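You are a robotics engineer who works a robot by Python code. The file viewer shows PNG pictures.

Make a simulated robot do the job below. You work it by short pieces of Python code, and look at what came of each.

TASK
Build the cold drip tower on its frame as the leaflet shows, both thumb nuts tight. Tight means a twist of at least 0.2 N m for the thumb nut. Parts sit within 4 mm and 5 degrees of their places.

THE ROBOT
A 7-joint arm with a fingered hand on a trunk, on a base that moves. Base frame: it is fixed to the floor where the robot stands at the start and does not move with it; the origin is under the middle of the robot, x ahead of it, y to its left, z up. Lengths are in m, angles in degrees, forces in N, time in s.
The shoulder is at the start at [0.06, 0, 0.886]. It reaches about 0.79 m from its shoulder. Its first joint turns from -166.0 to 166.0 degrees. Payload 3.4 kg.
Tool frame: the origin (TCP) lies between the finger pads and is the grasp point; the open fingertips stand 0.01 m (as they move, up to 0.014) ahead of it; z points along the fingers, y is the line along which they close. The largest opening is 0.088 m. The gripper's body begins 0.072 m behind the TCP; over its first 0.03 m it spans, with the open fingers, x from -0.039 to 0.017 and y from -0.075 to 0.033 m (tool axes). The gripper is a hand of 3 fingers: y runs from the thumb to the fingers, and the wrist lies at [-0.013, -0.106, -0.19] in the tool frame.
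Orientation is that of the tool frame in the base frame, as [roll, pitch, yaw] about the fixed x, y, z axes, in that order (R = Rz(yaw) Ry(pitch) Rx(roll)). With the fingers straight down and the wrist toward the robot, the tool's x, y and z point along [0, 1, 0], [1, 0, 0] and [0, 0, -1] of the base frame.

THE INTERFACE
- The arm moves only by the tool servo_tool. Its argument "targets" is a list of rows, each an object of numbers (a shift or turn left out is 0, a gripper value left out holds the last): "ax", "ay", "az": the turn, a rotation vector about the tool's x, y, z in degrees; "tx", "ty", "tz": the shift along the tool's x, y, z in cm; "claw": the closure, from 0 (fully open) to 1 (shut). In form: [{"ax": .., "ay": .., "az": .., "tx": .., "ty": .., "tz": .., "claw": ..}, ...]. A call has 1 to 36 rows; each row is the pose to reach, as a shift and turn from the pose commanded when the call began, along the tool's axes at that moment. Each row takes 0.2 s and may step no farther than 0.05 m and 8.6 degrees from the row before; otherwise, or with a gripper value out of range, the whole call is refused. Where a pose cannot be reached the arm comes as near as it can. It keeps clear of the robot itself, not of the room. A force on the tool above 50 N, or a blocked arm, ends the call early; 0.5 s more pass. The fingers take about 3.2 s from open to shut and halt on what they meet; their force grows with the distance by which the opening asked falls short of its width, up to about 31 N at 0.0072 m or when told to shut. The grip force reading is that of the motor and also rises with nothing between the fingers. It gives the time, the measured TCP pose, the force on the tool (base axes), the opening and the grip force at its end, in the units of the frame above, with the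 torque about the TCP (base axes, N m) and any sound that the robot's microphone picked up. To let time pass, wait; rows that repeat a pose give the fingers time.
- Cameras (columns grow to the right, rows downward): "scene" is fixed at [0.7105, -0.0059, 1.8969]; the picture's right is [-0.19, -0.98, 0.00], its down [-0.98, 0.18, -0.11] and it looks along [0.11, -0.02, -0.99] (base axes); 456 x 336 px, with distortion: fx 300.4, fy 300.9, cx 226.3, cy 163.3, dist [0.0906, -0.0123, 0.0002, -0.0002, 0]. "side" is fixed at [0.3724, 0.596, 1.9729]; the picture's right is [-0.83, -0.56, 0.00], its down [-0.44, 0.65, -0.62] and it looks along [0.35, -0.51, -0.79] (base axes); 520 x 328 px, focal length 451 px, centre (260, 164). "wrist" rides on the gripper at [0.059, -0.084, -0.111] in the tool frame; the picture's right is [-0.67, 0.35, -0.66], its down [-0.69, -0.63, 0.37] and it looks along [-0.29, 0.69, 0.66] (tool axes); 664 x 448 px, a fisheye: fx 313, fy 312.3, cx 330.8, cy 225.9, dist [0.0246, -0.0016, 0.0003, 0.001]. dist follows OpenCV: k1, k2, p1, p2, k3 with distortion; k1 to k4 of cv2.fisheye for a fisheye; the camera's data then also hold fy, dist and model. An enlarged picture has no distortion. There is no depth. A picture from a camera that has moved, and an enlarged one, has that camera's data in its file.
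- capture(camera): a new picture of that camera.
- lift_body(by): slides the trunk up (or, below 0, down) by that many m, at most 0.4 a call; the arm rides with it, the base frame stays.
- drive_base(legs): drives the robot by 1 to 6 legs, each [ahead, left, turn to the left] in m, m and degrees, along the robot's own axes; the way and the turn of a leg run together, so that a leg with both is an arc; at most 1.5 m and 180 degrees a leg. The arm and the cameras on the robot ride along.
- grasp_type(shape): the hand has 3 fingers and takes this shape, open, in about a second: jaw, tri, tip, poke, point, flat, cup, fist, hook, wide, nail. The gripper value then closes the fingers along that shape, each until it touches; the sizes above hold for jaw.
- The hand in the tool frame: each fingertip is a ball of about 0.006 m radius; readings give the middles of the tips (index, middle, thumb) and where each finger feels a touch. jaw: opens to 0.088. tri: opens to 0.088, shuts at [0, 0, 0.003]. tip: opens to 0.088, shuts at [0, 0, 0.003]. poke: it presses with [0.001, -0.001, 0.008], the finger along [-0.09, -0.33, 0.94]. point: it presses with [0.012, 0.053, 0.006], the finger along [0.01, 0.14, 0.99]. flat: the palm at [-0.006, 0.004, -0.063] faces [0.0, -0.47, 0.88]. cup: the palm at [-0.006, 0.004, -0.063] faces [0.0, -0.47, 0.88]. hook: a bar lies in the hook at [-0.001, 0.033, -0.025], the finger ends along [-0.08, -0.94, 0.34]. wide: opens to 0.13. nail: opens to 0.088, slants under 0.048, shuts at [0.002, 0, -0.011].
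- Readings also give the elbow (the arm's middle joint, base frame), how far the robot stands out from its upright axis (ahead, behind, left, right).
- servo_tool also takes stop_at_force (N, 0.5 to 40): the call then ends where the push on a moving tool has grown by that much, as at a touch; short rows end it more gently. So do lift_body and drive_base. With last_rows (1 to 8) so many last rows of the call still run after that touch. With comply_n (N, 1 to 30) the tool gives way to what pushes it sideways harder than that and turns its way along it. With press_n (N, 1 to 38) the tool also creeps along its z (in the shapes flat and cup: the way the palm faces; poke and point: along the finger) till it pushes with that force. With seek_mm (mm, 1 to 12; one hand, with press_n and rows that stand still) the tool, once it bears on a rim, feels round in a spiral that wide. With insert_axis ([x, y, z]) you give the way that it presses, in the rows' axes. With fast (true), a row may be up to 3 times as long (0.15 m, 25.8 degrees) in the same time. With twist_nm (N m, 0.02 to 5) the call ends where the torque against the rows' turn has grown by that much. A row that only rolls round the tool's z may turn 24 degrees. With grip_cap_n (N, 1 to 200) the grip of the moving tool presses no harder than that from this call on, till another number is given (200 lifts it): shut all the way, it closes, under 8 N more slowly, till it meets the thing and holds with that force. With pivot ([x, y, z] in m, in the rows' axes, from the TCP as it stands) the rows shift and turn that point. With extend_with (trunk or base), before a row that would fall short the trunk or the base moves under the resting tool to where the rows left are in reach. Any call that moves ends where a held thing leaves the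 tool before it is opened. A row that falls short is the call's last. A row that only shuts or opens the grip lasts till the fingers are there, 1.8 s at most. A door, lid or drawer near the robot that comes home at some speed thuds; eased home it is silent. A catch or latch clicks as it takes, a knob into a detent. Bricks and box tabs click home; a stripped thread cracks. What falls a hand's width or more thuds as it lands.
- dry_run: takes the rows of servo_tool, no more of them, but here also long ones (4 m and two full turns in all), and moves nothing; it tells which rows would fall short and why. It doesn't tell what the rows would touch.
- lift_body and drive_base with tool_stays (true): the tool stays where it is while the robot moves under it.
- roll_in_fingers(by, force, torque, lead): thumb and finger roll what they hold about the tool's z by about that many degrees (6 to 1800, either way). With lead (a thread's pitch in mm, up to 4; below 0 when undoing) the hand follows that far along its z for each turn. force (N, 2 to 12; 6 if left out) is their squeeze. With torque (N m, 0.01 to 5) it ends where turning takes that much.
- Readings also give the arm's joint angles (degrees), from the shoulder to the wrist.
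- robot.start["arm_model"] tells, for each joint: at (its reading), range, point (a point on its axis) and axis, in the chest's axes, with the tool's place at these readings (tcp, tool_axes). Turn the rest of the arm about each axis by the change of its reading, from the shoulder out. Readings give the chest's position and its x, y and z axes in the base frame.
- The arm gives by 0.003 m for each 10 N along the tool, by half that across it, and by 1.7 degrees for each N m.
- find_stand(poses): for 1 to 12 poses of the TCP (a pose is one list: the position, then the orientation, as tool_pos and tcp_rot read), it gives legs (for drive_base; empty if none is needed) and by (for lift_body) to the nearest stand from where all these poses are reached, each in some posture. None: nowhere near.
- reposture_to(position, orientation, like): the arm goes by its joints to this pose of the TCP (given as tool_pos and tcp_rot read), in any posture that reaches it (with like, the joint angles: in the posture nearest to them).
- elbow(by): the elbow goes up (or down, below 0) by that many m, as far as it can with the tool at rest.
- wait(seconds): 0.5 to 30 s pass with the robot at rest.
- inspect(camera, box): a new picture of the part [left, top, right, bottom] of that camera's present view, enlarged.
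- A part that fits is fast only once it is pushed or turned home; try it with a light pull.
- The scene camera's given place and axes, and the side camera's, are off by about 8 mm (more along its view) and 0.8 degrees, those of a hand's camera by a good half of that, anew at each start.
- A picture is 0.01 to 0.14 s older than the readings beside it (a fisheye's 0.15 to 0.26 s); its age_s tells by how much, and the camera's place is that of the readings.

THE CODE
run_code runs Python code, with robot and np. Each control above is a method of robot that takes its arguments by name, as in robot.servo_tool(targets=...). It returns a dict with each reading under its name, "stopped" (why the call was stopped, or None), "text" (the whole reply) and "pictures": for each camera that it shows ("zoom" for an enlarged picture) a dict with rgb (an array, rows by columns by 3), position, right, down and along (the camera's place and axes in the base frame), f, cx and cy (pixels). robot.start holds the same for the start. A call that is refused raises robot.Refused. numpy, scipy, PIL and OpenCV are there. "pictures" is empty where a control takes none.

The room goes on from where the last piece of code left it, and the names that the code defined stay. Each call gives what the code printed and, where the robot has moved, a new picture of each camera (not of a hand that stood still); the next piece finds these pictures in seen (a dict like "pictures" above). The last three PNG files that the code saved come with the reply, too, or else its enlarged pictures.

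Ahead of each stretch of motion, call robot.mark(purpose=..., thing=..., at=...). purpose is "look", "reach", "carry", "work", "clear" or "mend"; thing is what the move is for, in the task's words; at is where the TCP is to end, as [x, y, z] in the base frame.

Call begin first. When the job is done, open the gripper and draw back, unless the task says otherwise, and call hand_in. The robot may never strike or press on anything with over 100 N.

Request:
begin()

```text
The code runs in /workdir/runs/start0.
t: 0.0
tool_pos: [0.4197, -0.1453, 1.051]
tcp_rot: [179.8, 0.0, 90.0]
wrist_force: [-0.5, 0.1, 0.3]
ft_torque: [0.03, -0.04, 0.0]
width: 0.0874
grip_force: 0.1
shape: jaw
fingertips: [[0.0049, 0.049, 0.0014], [-0.0096, 0.05, 0.0024], [-0.0005, -0.0506, 0.0014]]
joint angles: [7.9, -7.7, -20.8, 86.2, 15.5, 68.7, -30.8]
elbow: [0.0557, -0.0139, 1.1496]
trunk travel left (down, up): [-0.359, 0.231]
robot x, y, heading: [-0.0015, 0.0021, -0.2]
stands out: [0.484, 0.245, 0.237, 0.237]
chest position: [-0.0005, 0.0001, 0.8855]
chest axes: [[1.0, 0.0, 0.0006], [0.0, 1.0, -0.0003], [-0.0006, 0.0003, 1.0]]
at 0 s; pictures: scene, wrist, side
```

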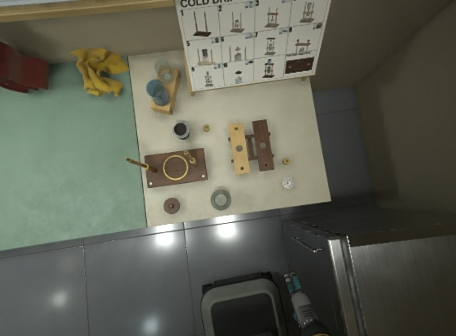

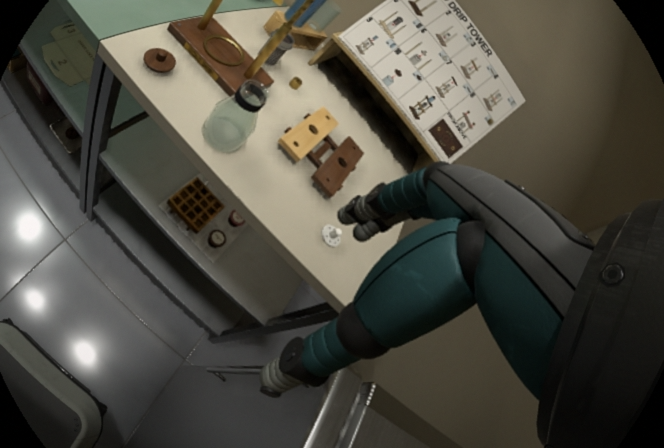

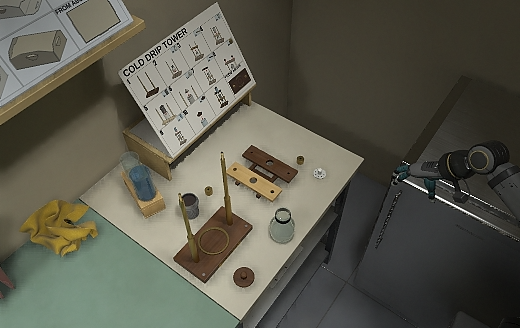

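```python
from PIL import Image
import json
def save(p,name):
    Image.fromarray(np.asarray(p['rgb']).astype('uint8')).save(name)
print(robot.start.keys())
print(robot.start['arm_model'])
a=robot.inspect(camera='side',box=[115,0,265,160]); print(a['text']); save(a['pictures']['zoom'],'a.png'); print({k:v for k,v in a['pictures']['zoom'].items() if k!='rgb'}, a['pictures']['zoom']['rgb'].shape)
b=robot.inspect(camera='scene',box=[175,0,335,100]); save(b['pictures']['zoom'],'b.png')
c=robot.inspect(camera='scene',box=[120,50,330,230]); save(c['pictures']['zoom'],'c.png')
```

```text
dict_keys(['stopped', 'text', 't', 'tool_pos', 'tcp_rot', 'wrist_force', 'ft_torque', 'width', 'grip_force', 'shape', 'fingertips', 'joint angles', 'elbow', 'trunk travel left (down, up)', 'robot x, y, heading', 'stands out', 'chest position', 'chest axes', 'pictures', 'arm_model'])
{'at': [7.85, -7.74, -20.85, 86.16, 15.48, 68.72, -30.77], 'range': [[-164.0, 164.0], [-84.0, 118.0], [-147.0, 147.0], [2.0, 147.0], [-164.0, 164.0], [-115.0, 115.0], [-172.0, 172.0]], 'point': [[0.0604, -0.0002, -0.1532], [0.0605, -0.0003, 0.0003], [0.0501, 0.0011, 0.0777], [0.0557, -0.012, 0.2626], [0.1344, -0.0577, 0.3152], [0.3156, -0.1584, 0.3557], [0.3577, -0.1584, 0.2997]], 'axis': [[-0.0006, 0.0003, -1.0], [0.1367, 0.9906, 0.0003], [-0.1329, 0.0181, 0.991], [0.4771, 0.8776, 0.048], [0.8579, -0.4768, 0.1914], [0.4088, 0.8591, 0.308], [0.6013, 0.0003, -0.799]], 'slides': [False, False, False, False, False, False, False], 'tcp': [0.4214, -0.1457, 0.1658], 'tool_axes': [[0.0, 1.0, 0.0003], [1.0, 0.0, -0.0006], [-0.0006, 0.0003, -1.0]]}
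2.05 times; it has an f, cx and cy of its own
{'position': array([0.3724, 0.596 , 1.9729]), 'right': array([-0.828 , -0.5607,  0.    ]), 'down': array([-0.4416,  0.6522, -0.6161]), 'along': array([ 0.3455, -0.5102, -0.7876]), 'f': 923.7, 'cx': 403.5, 'cy': 336.2, 'age_s': 0.027} (328, 520, 3)
at 0 s; pictures: a.png, b.png, c.png
```

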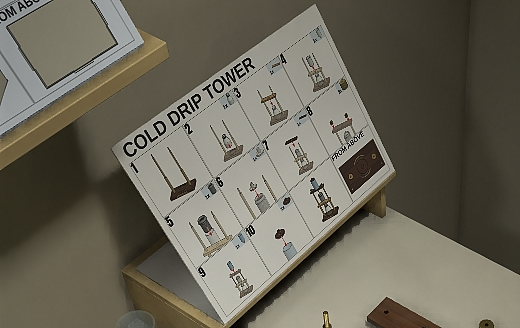

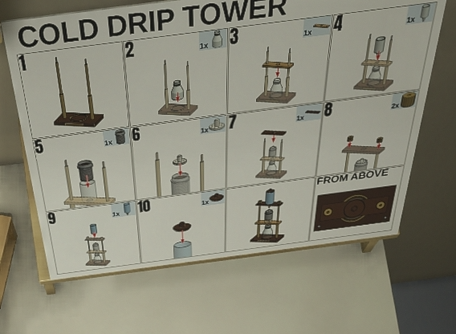

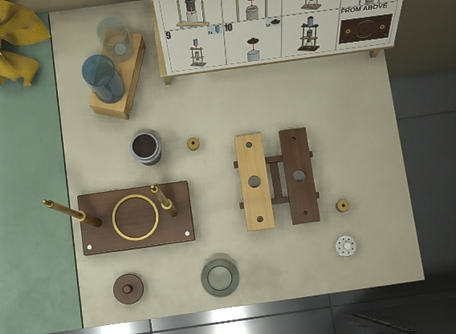

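```python
def zoom(cam,box):
    r=robot.inspect(camera=cam,box=[float(x) for x in box]); return r['pictures']['zoom']
def zc(cam,u,v,w):
    asp={'scene':336/456,'side':328/520,'wrist':448/664}[cam]
    return zoom(cam,[u-w/2,v-w*asp/2,u+w/2,v+w*asp/2])
def mosaic(ps,name,cols=2,sc=1):
    ims=[Image.fromarray(np.asarray(p['rgb'] if isinstance(p,dict) else p).astype('uint8')) for p in ps]
    w=max(i.width for i in ims);h=max(i.height for i in ims)
    rows=(len(ims)+cols-1)//cols
    M=Image.new('RGB',(w*cols,h*rows))
    for k,i in enumerate(ims): M.paste(i,((k%cols)*w,(k//cols)*h))
    if sc!=1: M=M.resize((int(M.width*sc),int(M.height*sc)),Image.LANCZOS)
    M.save(name)
cs=[(200,23),(236,19),(273,16),(309,15),(203,52),(238,50),(271,47),(305,43),(207,77),(239,74),(270,70),(301,66)]
ps=[zc('scene',u,max(v,18),48) for u,v in cs]
mosaic(ps[:4],'a.png',2,1.6);mosaic(ps[4:8],'b.png',2,1.6);mosaic(ps[8:],'c.png',2,1.6)
```

```text
at 0 s; pictures: a.png, b.png, c.png
```

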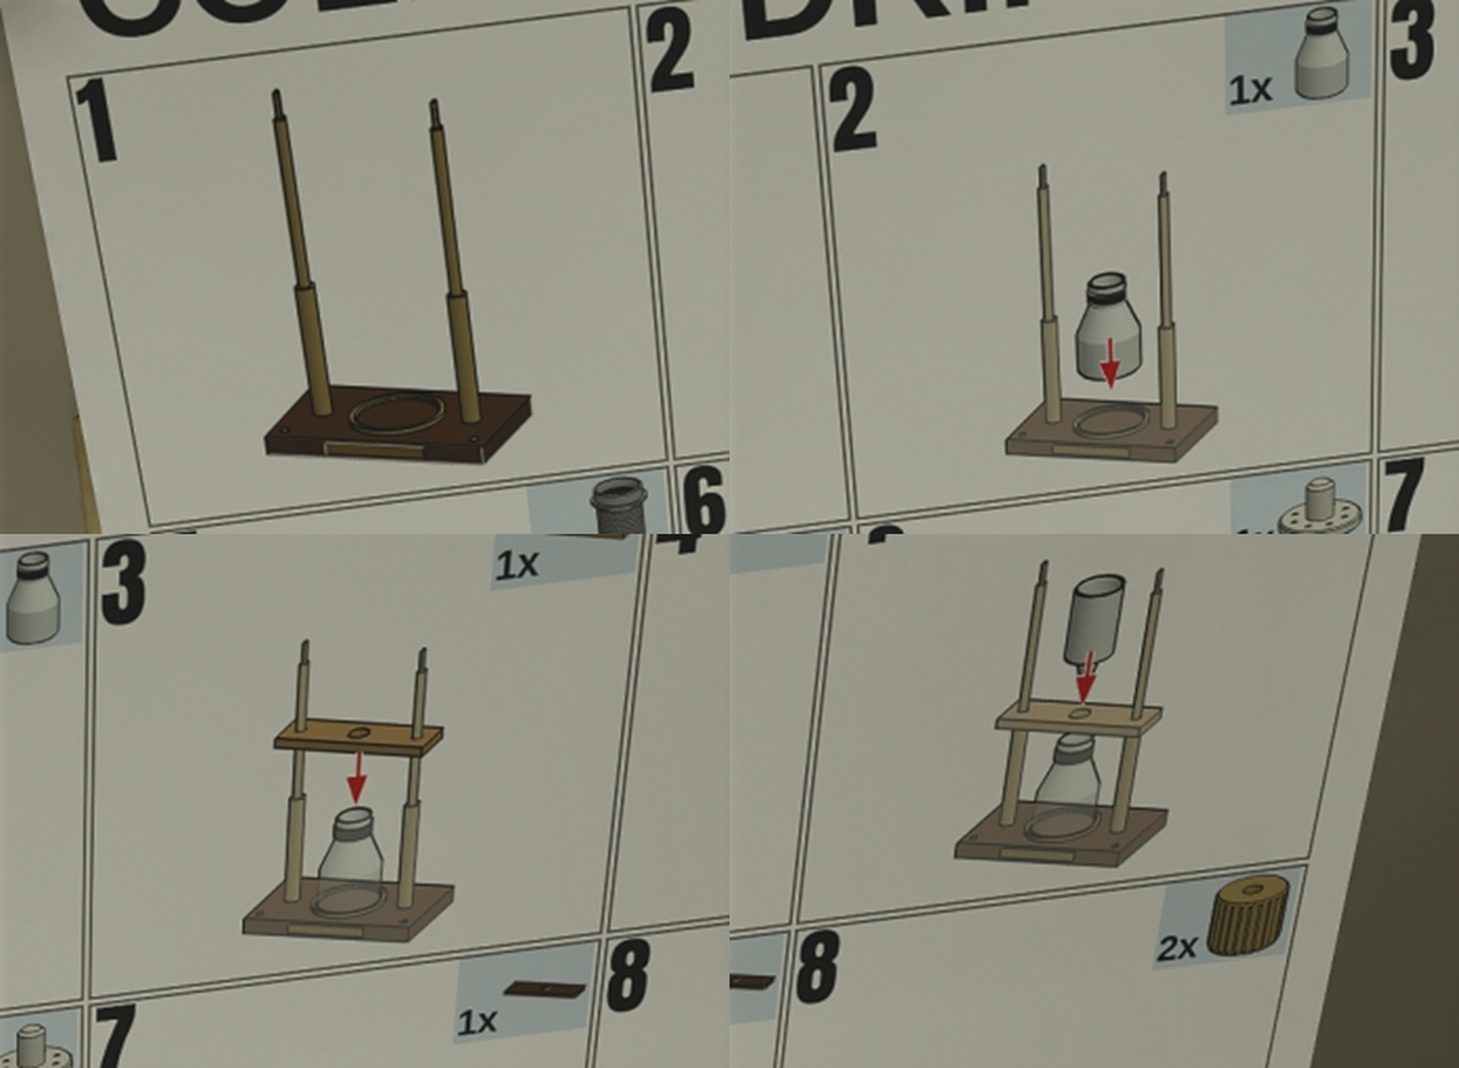

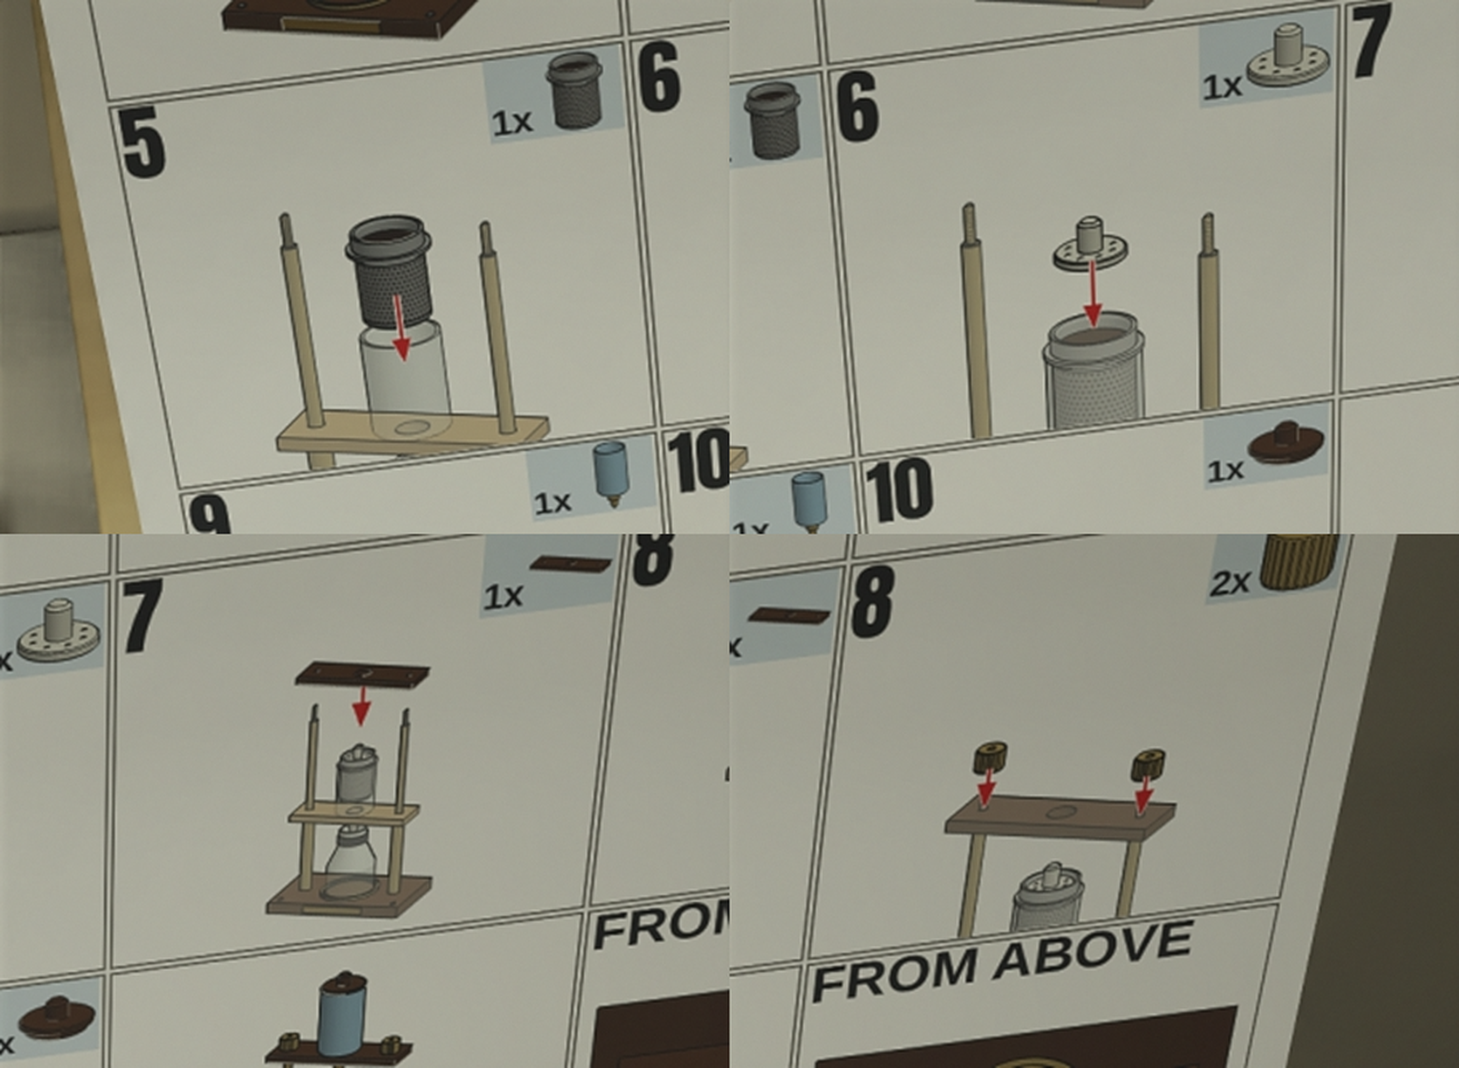

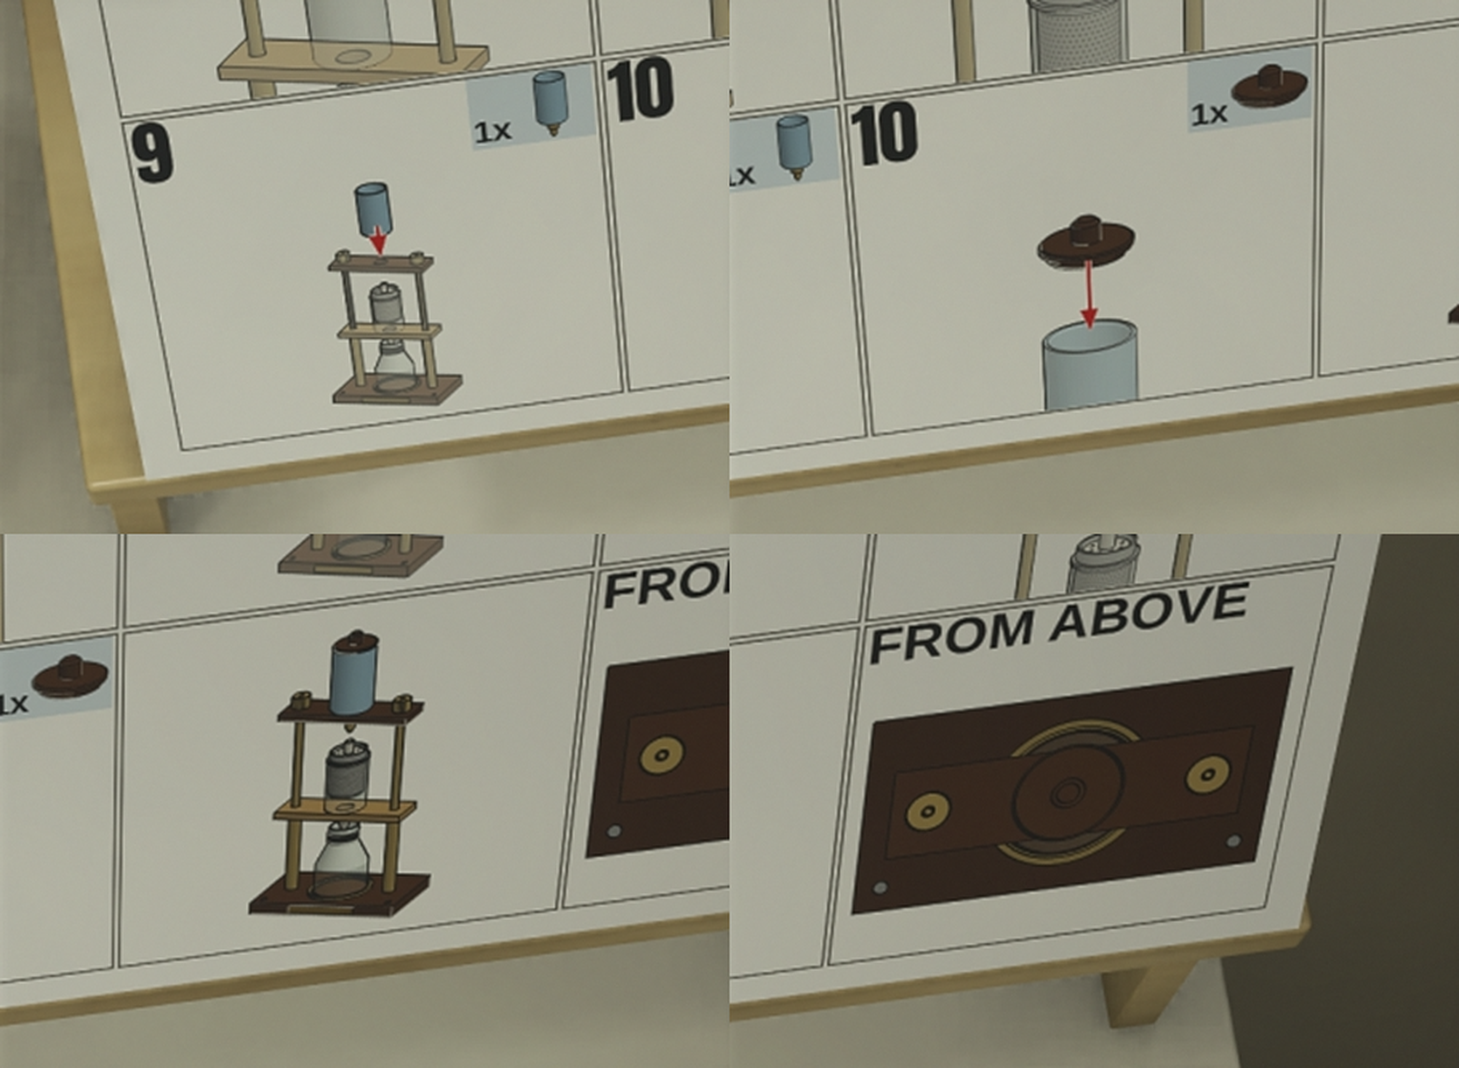

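```python
Z={}
Z['s_base']=zc('scene',168,168,90)
Z['s_boards']=zc('scene',252,148,84)
Z['s_rack']=zc('scene',165,87,76)
Z['s_bask']=zc('scene',192,132,60)
Z['s_car']=zc('scene',197,200,76)
Z['s_disc']=zc('scene',287,173,60)
mosaic([Z[k] for k in ['s_base','s_boards','s_rack','s_bask','s_car','s_disc']],'a.png',3,1)
Z['d_base']=zc('side',212,245,130)
Z['d_top']=zc('side',205,190,130)
Z['d_boards']=zc('side',262,173,100)
Z['d_rack']=zc('side',143,185,120)
Z['d_car']=zc('side',266,248,140)
Z['d_disc']=zc('side',308,168,70)
mosaic([Z[k] for k in ['d_base','d_top','d_boards','d_rack','d_car','d_disc']],'b.png',3,1)
Z['w_all']=zoom('wrist',[130,0,400,250]); mosaic([Z['w_all']],'c.png',1,2)
```

```text
at 0 s; pictures: a.png, b.png, c.png
```

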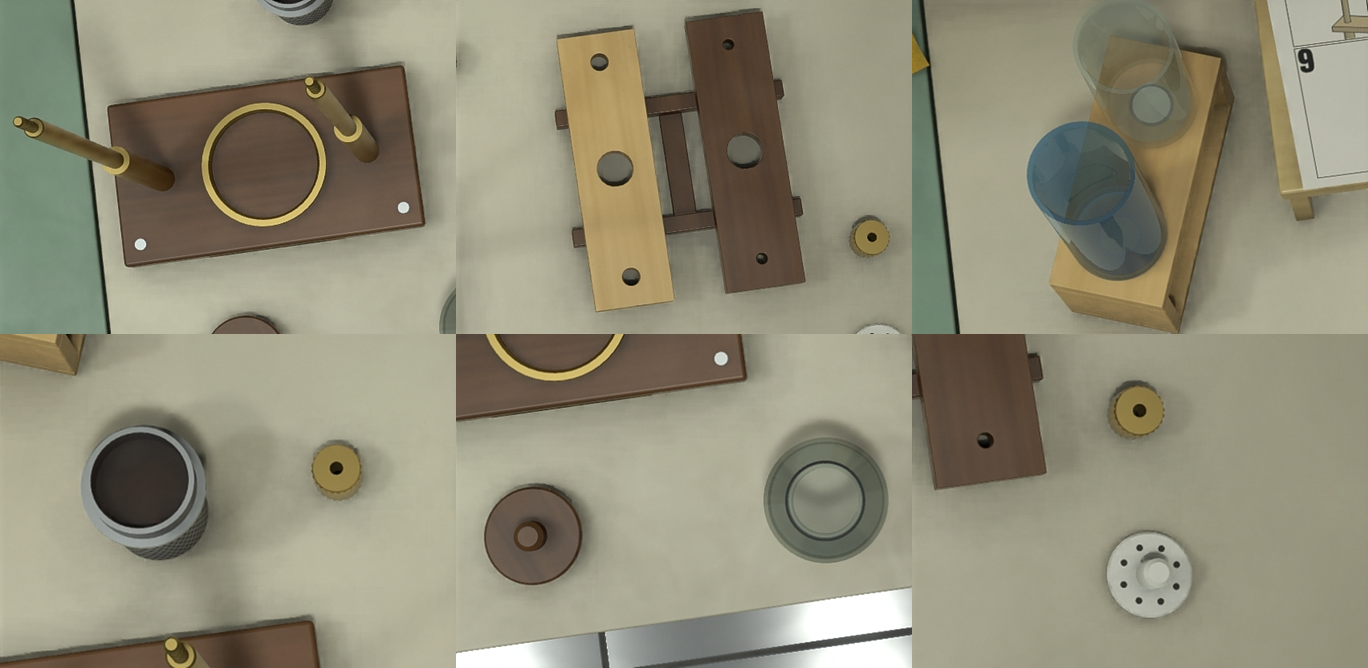

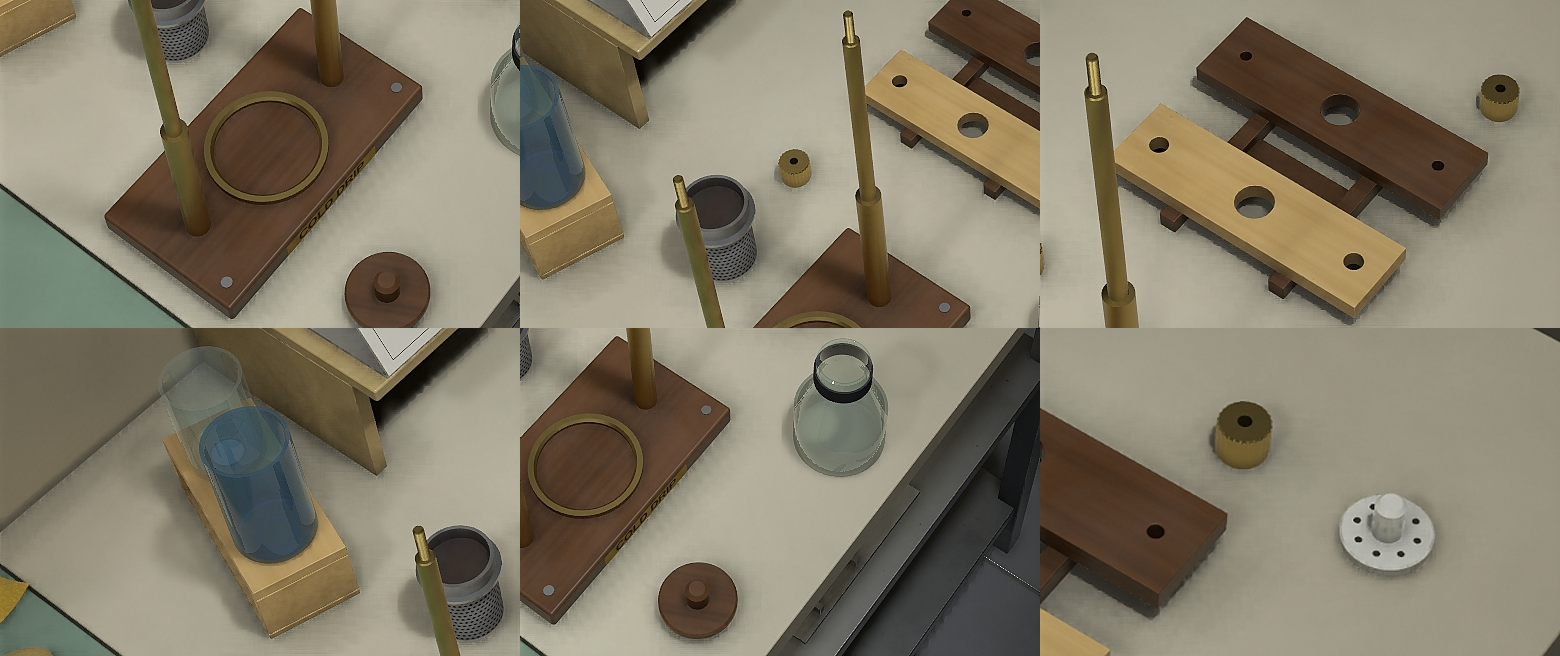

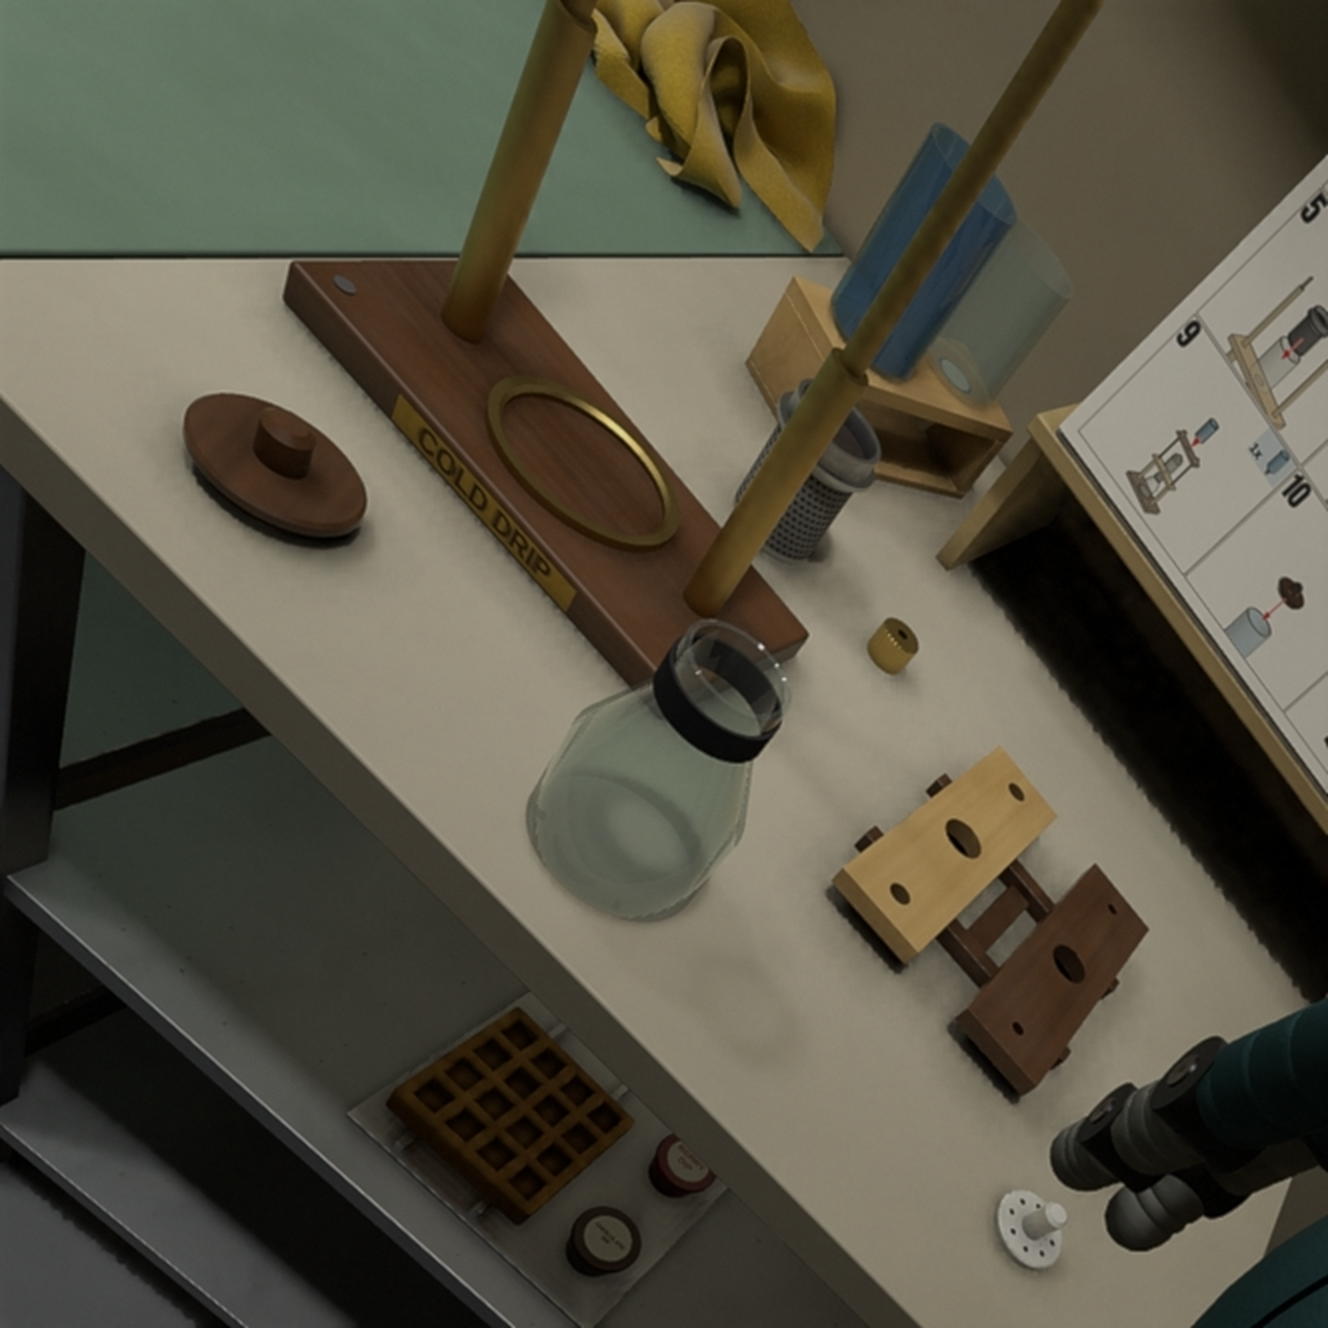

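```python
import cv2
from scipy.spatial.transform import Rotation as Rot
from scipy.optimize import least_squares
np.set_printoptions(precision=4,suppress=True,linewidth=160)
def axes(p):
    M=np.array([p['right'],p['down'],p['along']],float).T
    U,S,Vt=np.linalg.svd(M); return U@Vt
def ray(p,u,v):
    d=axes(p)@np.array([(u-p['cx'])/p['f'],(v-p['cy'])/p.get('fy',p['f']),1.]); return np.array(p['position'],float),d/np.linalg.norm(d)
def tri(obs):
    A=np.zeros((3,3));b=np.zeros(3);rs=[]
    for p,u,v in obs:
        o,d=ray(p,u,v);P=np.eye(3)-np.outer(d,d);A+=P;b+=P@o;rs.append((o,P))
    X=np.linalg.solve(A,b); return X,[round(1000*np.linalg.norm(P@(X-o)),1) for o,P in rs]
def onz(p,u,v,z):
    o,d=ray(p,u,v);return o+d*(z-o[2])/d[2]
def proj(p,X):
    X=np.atleast_2d(X); c=(X-np.array(p['position']))@axes(p)
    if 'dist' in p and p['dist'] is not None:
        K=np.array([[p['f'],0,p['cx']],[0,p.get('fy',p['f']),p['cy']],[0,0,1.]])
        if len(p['dist'])==4: uv,_=cv2.fisheye.projectPoints(c.reshape(-1,1,3),np.zeros(3),np.zeros(3),K,np.array(p['dist'],float))
        else: uv,_=cv2.projectPoints(c.reshape(-1,1,3),np.zeros(3),np.zeros(3),K,np.array(p['dist'],float))
        return uv.reshape(-1,2).squeeze()
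    return np.c_[p['f']*c[:,0]/c[:,2]+p['cx'],p.get('fy',p['f'])*c[:,1]/c[:,2]+p['cy']].squeeze()
for k in ['s_base','d_base','w_all']: print(k,{a:b for a,b in Z[k].items() if a!='rgb'},Z[k]['rgb'].shape)
for k,p in robot.start['pictures'].items(): print(k,{a:b for a,b in p.items() if a!='rgb'})
W=Z['w_all']
F={
'dotL':[(Z['s_base'],140,244),(Z['d_base'],226,282),(W,345/2,285/2)],
'dotR':[(Z['s_base'],403,207),(Z['d_base'],396,87)],
'tipL':[(Z['s_base'],18,121),(Z['d_top'],678-520,179)],
'tipR':[(Z['s_base'],309,81),(Z['d_top'],848-520,13)],
'lb_far':[(Z['s_boards'],599-456,62),(Z['d_boards'],1159-1040,144),(W,1017/2,791/2)],
'lb_mid':[(Z['s_boards'],615-456,168),(Z['d_boards'],1254-1040,202),(W,963/2,838/2)],
'lb_near':[(Z['s_boards'],631-456,277),(Z['d_boards'],1354-1040,261),(W,900/2,893/2)],
'db_far':[(Z['s_boards'],728-456,44),(Z['d_boards'],1246-1040,56),(W,1112/2,909/2)],
'db_mid':[(Z['s_boards'],745-456,151),(Z['d_boards'],1340-1040,109),(W,1069/2,963/2)],
'db_near':[(Z['s_boards'],762-456,258),(Z['d_boards'],1438-1040,166),(W,1019/2,1028/2)],
'nutA':[(Z['s_bask'],336,468-334),(Z['d_top'],794-520,161),(W,903/2,634/2)],
'nutB':[(Z['s_disc'],1139-912,410-334),(Z['d_disc'],1245-1040,421-328)],
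'disc':[(Z['s_disc'],1157-912,573-334),(Z['d_disc'],1390-1040,504-328),(W,1056/2,1215/2)],
'lid':[(Z['s_car'],527-456,536-334),(Z['d_car'],696-520,589-328),(W,291/2,430/2)],
'car':[(Z['s_car'],826-456,501-334),(Z['d_car'],843-520,362-328),(W,733/2,672/2)],
'bask':[(Z['s_bask'],139,480-334),(Z['d_top'],715-520,202)],
'blue':[(Z['s_rack'],1081-912,173),(Z['d_rack'],244,442-328)],
'tube':[(Z['s_rack'],1124-912,46),(Z['d_rack'],201,382-328)],
}
P0={}
for k,o in F.items():
    P0[k],e=tri(o);print(k,P0[k],e)
```

```text
s_base {'position': array([ 0.7105, -0.0059,  1.8969]), 'right': array([-0.1853, -0.9827,  0.    ]), 'down': array([-0.9766,  0.1842, -0.1108]), 'along': array([ 0.1089, -0.0205, -0.9938]), 'f': 1515.7, 'cx': 519.2, 'cy': 143.4, 'age_s': 0.043} (334, 456, 3)
d_base {'position': array([0.3724, 0.596 , 1.9729]), 'right': array([-0.828 , -0.5607,  0.    ]), 'down': array([-0.4416,  0.6522, -0.6161]), 'along': array([ 0.3455, -0.5102, -0.7876]), 'f': 1802.3, 'cx': 452.0, 'cy': -160.0, 'age_s': 0.027} (328, 520, 3)
w_all {'position': array([ 0.3358, -0.0853,  1.1616]), 'right': array([ 0.349 , -0.6692,  0.6559]), 'down': array([-0.6279, -0.6867, -0.3665]), 'along': array([ 0.6956, -0.284 , -0.6598]), 'f': 557.5, 'cx': 513.1, 'cy': 596.5, 'age_s': 0.226} (664, 664, 3)
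scene {'position': array([ 0.7105, -0.0059,  1.8969]), 'right': array([-0.1853, -0.9827,  0.    ]), 'down': array([-0.9766,  0.1842, -0.1108]), 'along': array([ 0.1089, -0.0205, -0.9938]), 'f': 300.4, 'cx': 226.3, 'cy': 163.3, 'fy': 300.9, 'dist': array([ 0.0906, -0.0123,  0.0002, -0.0002,  0.    ]), 'model': 'radial', 'age_s': 0.043}
wrist {'position': array([ 0.3358, -0.0853,  1.1616]), 'right': array([ 0.349 , -0.6692,  0.6559]), 'down': array([-0.6279, -0.6867, -0.3665]), 'along': array([ 0.6956, -0.284 , -0.6598]), 'f': 313.0, 'cx': 330.8, 'cy': 225.9, 'fy': 312.3, 'dist': array([ 0.0246, -0.0016,  0.0003,  0.001 ]), 'model': 'fisheye', 'age_s': 0.226}
side {'position': array([0.3724, 0.596 , 1.9729]), 'right': array([-0.828 , -0.5607,  0.    ]), 'down': array([-0.4416,  0.6522, -0.6161]), 'along': array([ 0.3455, -0.5102, -0.7876]), 'f': 450.6, 'cx': 260.0, 'cy': 164.0, 'age_s': 0.027}
dotL [0.8066 0.2469 0.7978] [np.float64(8.3), np.float64(7.2), np.float64(6.7)]
dotR [0.7942 0.0593 0.8065] [np.float64(6.8), np.float64(6.8)]
tipL [0.8488 0.2245 1.1313] [np.float64(4.6), np.float64(4.6)]
tipR [0.8412 0.0754 1.1336] [np.float64(4.6), np.float64(4.6)]
lb_far [ 0.946  -0.0973  0.8054] [np.float64(9.9), np.float64(5.1), np.float64(8.8)]
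lb_mid [ 0.8719 -0.0941  0.8041] [np.float64(9.9), np.float64(5.5), np.float64(8.3)]
lb_near [ 0.7966 -0.0907  0.8046] [np.float64(10.1), np.float64(5.7), np.float64(7.9)]
db_far [ 0.9413 -0.1867  0.8054] [np.float64(10.4), np.float64(4.8), np.float64(9.0)]
db_mid [ 0.8664 -0.1832  0.8061] [np.float64(10.3), np.float64(4.6), np.float64(8.6)]
db_near [ 0.792  -0.1801  0.8055] [np.float64(10.7), np.float64(5.4), np.float64(8.7)]
nutA [0.9715 0.011  0.8001] [np.float64(9.3), np.float64(5.9), np.float64(8.6)]
nutB [ 0.7911 -0.2491  0.8089] [np.float64(7.2), np.float64(7.2)]
disc [ 0.7132 -0.2483  0.807 ] [np.float64(11.5), np.float64(4.6), np.float64(8.6)]
lid [0.7132 0.1872 0.8042] [np.float64(9.1), np.float64(7.2), np.float64(6.7)]
car [0.7004 0.0064 0.892 ] [np.float64(8.3), np.float64(5.6), np.float64(5.1)]
bask [0.9658 0.1059 0.8613] [np.float64(6.3), np.float64(6.3)]
blue [1.0931 0.1531 0.9466] [np.float64(4.8), np.float64(4.8)]
tube [1.1703 0.1216 0.9233] [np.float64(5.1), np.float64(5.1)]
at 0 s; pictures: none, as the robot has not moved
```

```python
S=robot.start['pictures']
def und(p,u,v):
    if 'dist' not in p: return u,v
    K=np.array([[p['f'],0,p['cx']],[0,p.get('fy',p['f']),p['cy']],[0,0,1.]])
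    pt=np.array([[[u,v]]],float)
    q=cv2.fisheye.undistortPoints(pt,K,np.array(p['dist']),P=K) if len(p['dist'])==4 else cv2.undistortPoints(pt,K,np.array(p['dist']),P=K)
    return q.ravel()
for u,v in [(146,227),(331,201),(128,56)]: print('table',onz(S['scene'],*und(S['scene'],u,v),0.782))
for nm,pose in [('tube',[1.17,0.12,0.905,180,0,90]),('blue',[1.093,0.153,0.925,180,0,90]),('lid',[0.845,0.15,1.28,180,0,90]),('car',[0.70,0.006,0.88,180,0,90]),('board',[0.872,-0.094,0.80,180,0,180]),('board',[0.872,-0.094,0.80,180,0,0])]:
    r=robot.find_stand(poses=[pose]); print(nm,r['text'] if isinstance(r,dict) else r)
a=zoom('scene',[170,190,370,336]);b=zoom('side',[230,130,520,328]);c=zoom('side',[380,120,520,230])
mosaic([a,b,c],'a.png',2,1.5)
mosaic([zoom('wrist',[0,0,400,448])],'b.png',1,1.5)
```

```text
table [0.6593 0.2989 0.782 ]
table [ 0.6266 -0.378   0.782 ]
table [1.3057 0.263  0.782 ]
tube legs: None
by: None
blue legs: None
by: None
lid legs: [[0.375, 0.15, 0.0]]
by: 0.2
car legs: [[0.15, 0.0, 0.0]]
by: 0.0
board legs: [[0.375, -0.075, 0.0]]
by: 0.1
board legs: [[0.375, 0.0, 0.0]]
by: 0.0
at 0 s; pictures: scene, wrist, side, a.png, b.png
```

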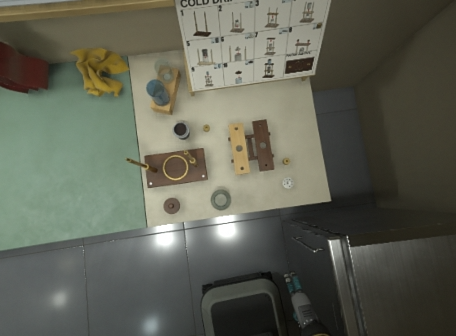

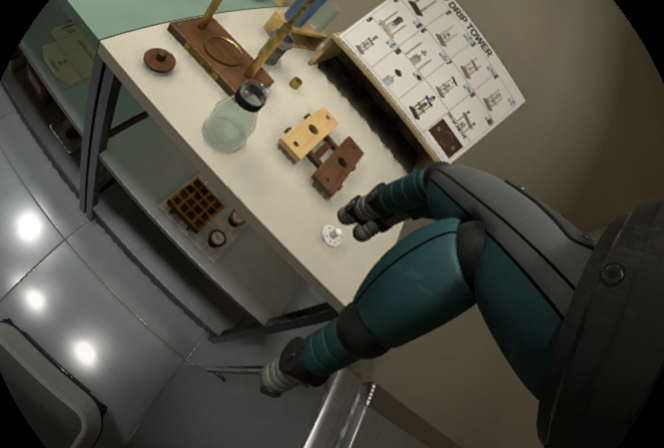

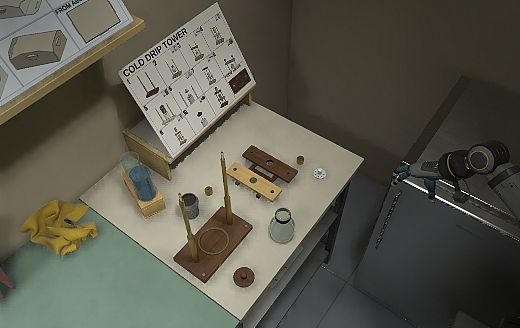

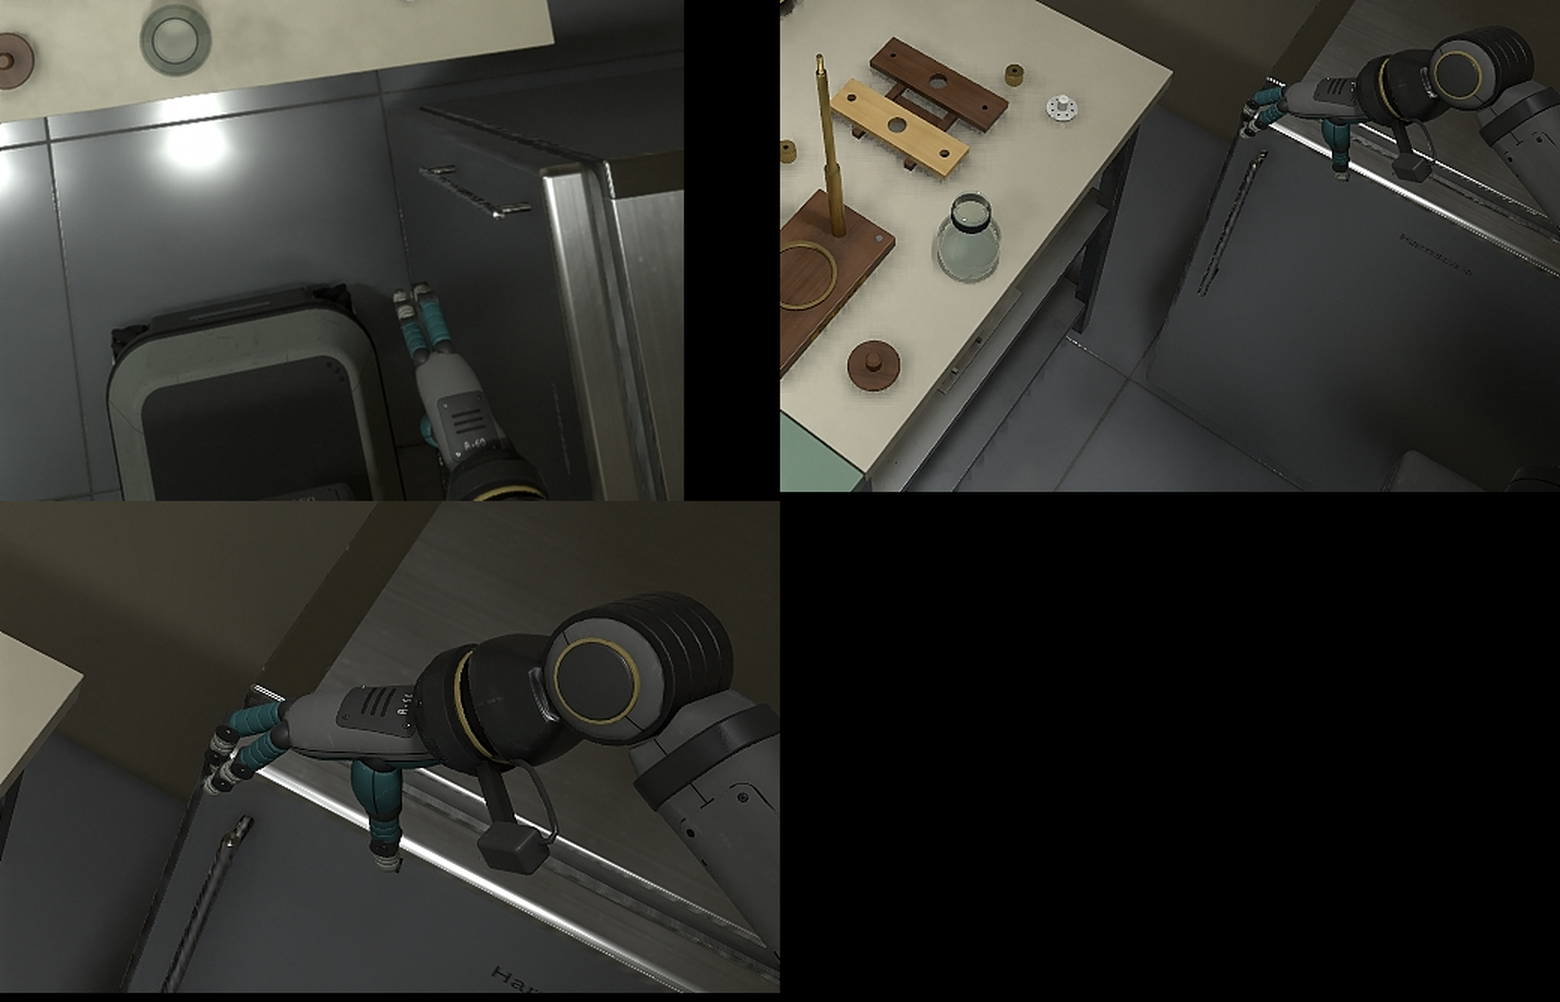

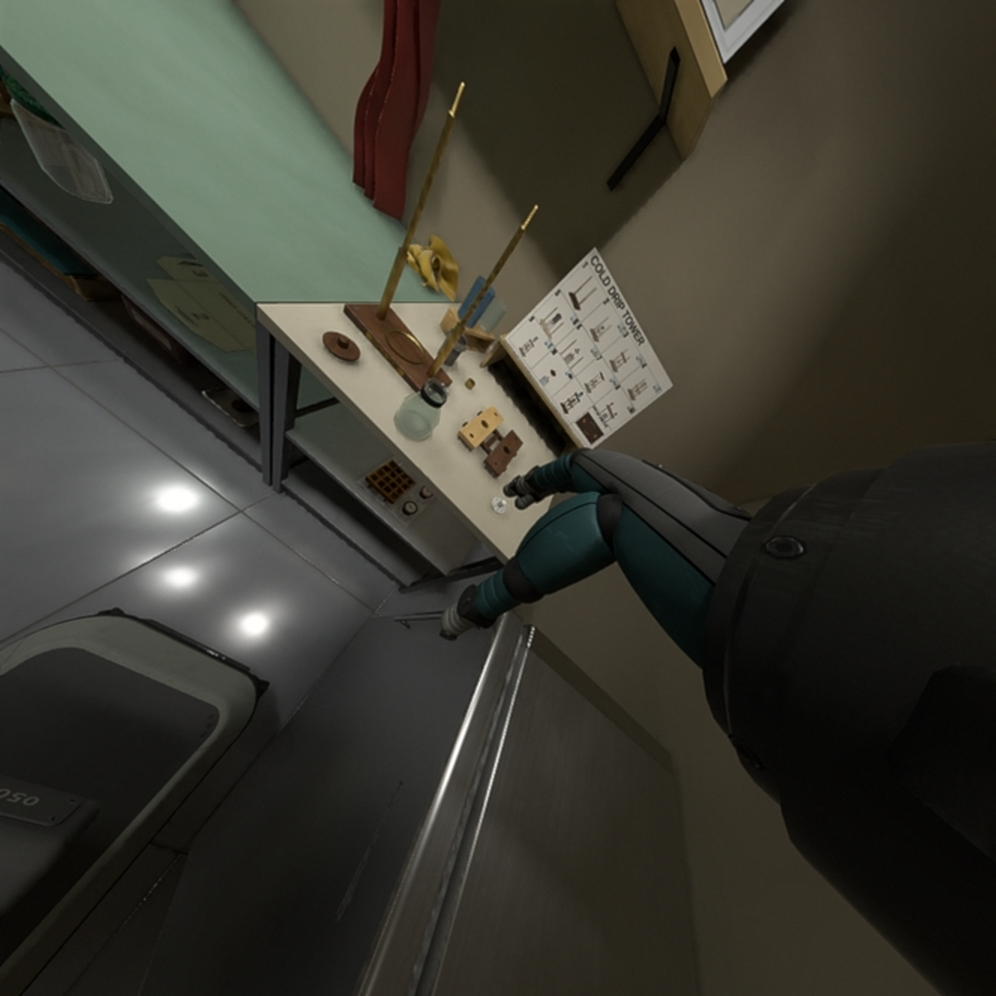

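```python
Z['w_wide']=zoom('wrist',[0,0,400,448])
Z['s_hand']=zc('scene',292,295,76); Z['d_hand']=zc('side',420,182,86)
Z['w_f']=zoom('wrist',[320,175,400,255]); Z['w_t']=zoom('wrist',[245,325,325,405])
mosaic([Z['s_hand'],Z['d_hand']],'a.png',2,1.5)
def Rof(r): return Rot.from_euler('xyz',r['tcp_rot'],degrees=True).as_matrix()
r0=robot.start
tips0=np.array(r0['tool_pos'])+np.array(r0['fingertips'])@Rof(r0).T
ims=[]
for k in ['w_f','w_t']:
    im=np.ascontiguousarray(Z[k]['rgb']).astype('uint8').copy()
    for X in tips0:
        u,v=proj(Z[k],X); d=((X-Z[k]['position'])@axes(Z[k]))[2]
        cv2.circle(im,(int(u),int(v)),int(Z[k]['f']*0.006/d),(255,0,0),1)
    ims.append(np.clip(im*1.8,0,255))
mosaic(ims,'b.png',2,1)
print(proj(Z['s_hand'],tips0)*1.5,proj(Z['d_hand'],tips0)*1.5+[780,0])
print(r0['tool_pos'],r0['tcp_rot'],r0['joint angles'])
```

```text
[[347.4756  98.9522]
 [393.6886  85.3129]
 [436.1041 440.3336]] [[ 917.4168  248.2345]
 [ 934.5477  213.8466]
 [1267.7664  403.4191]]
[0.4197, -0.1453, 1.051] [179.8, 0.0, 90.0] [7.9, -7.7, -20.8, 86.2, 15.5, 68.7, -30.8]
at 0 s; pictures: a.png, b.png
```

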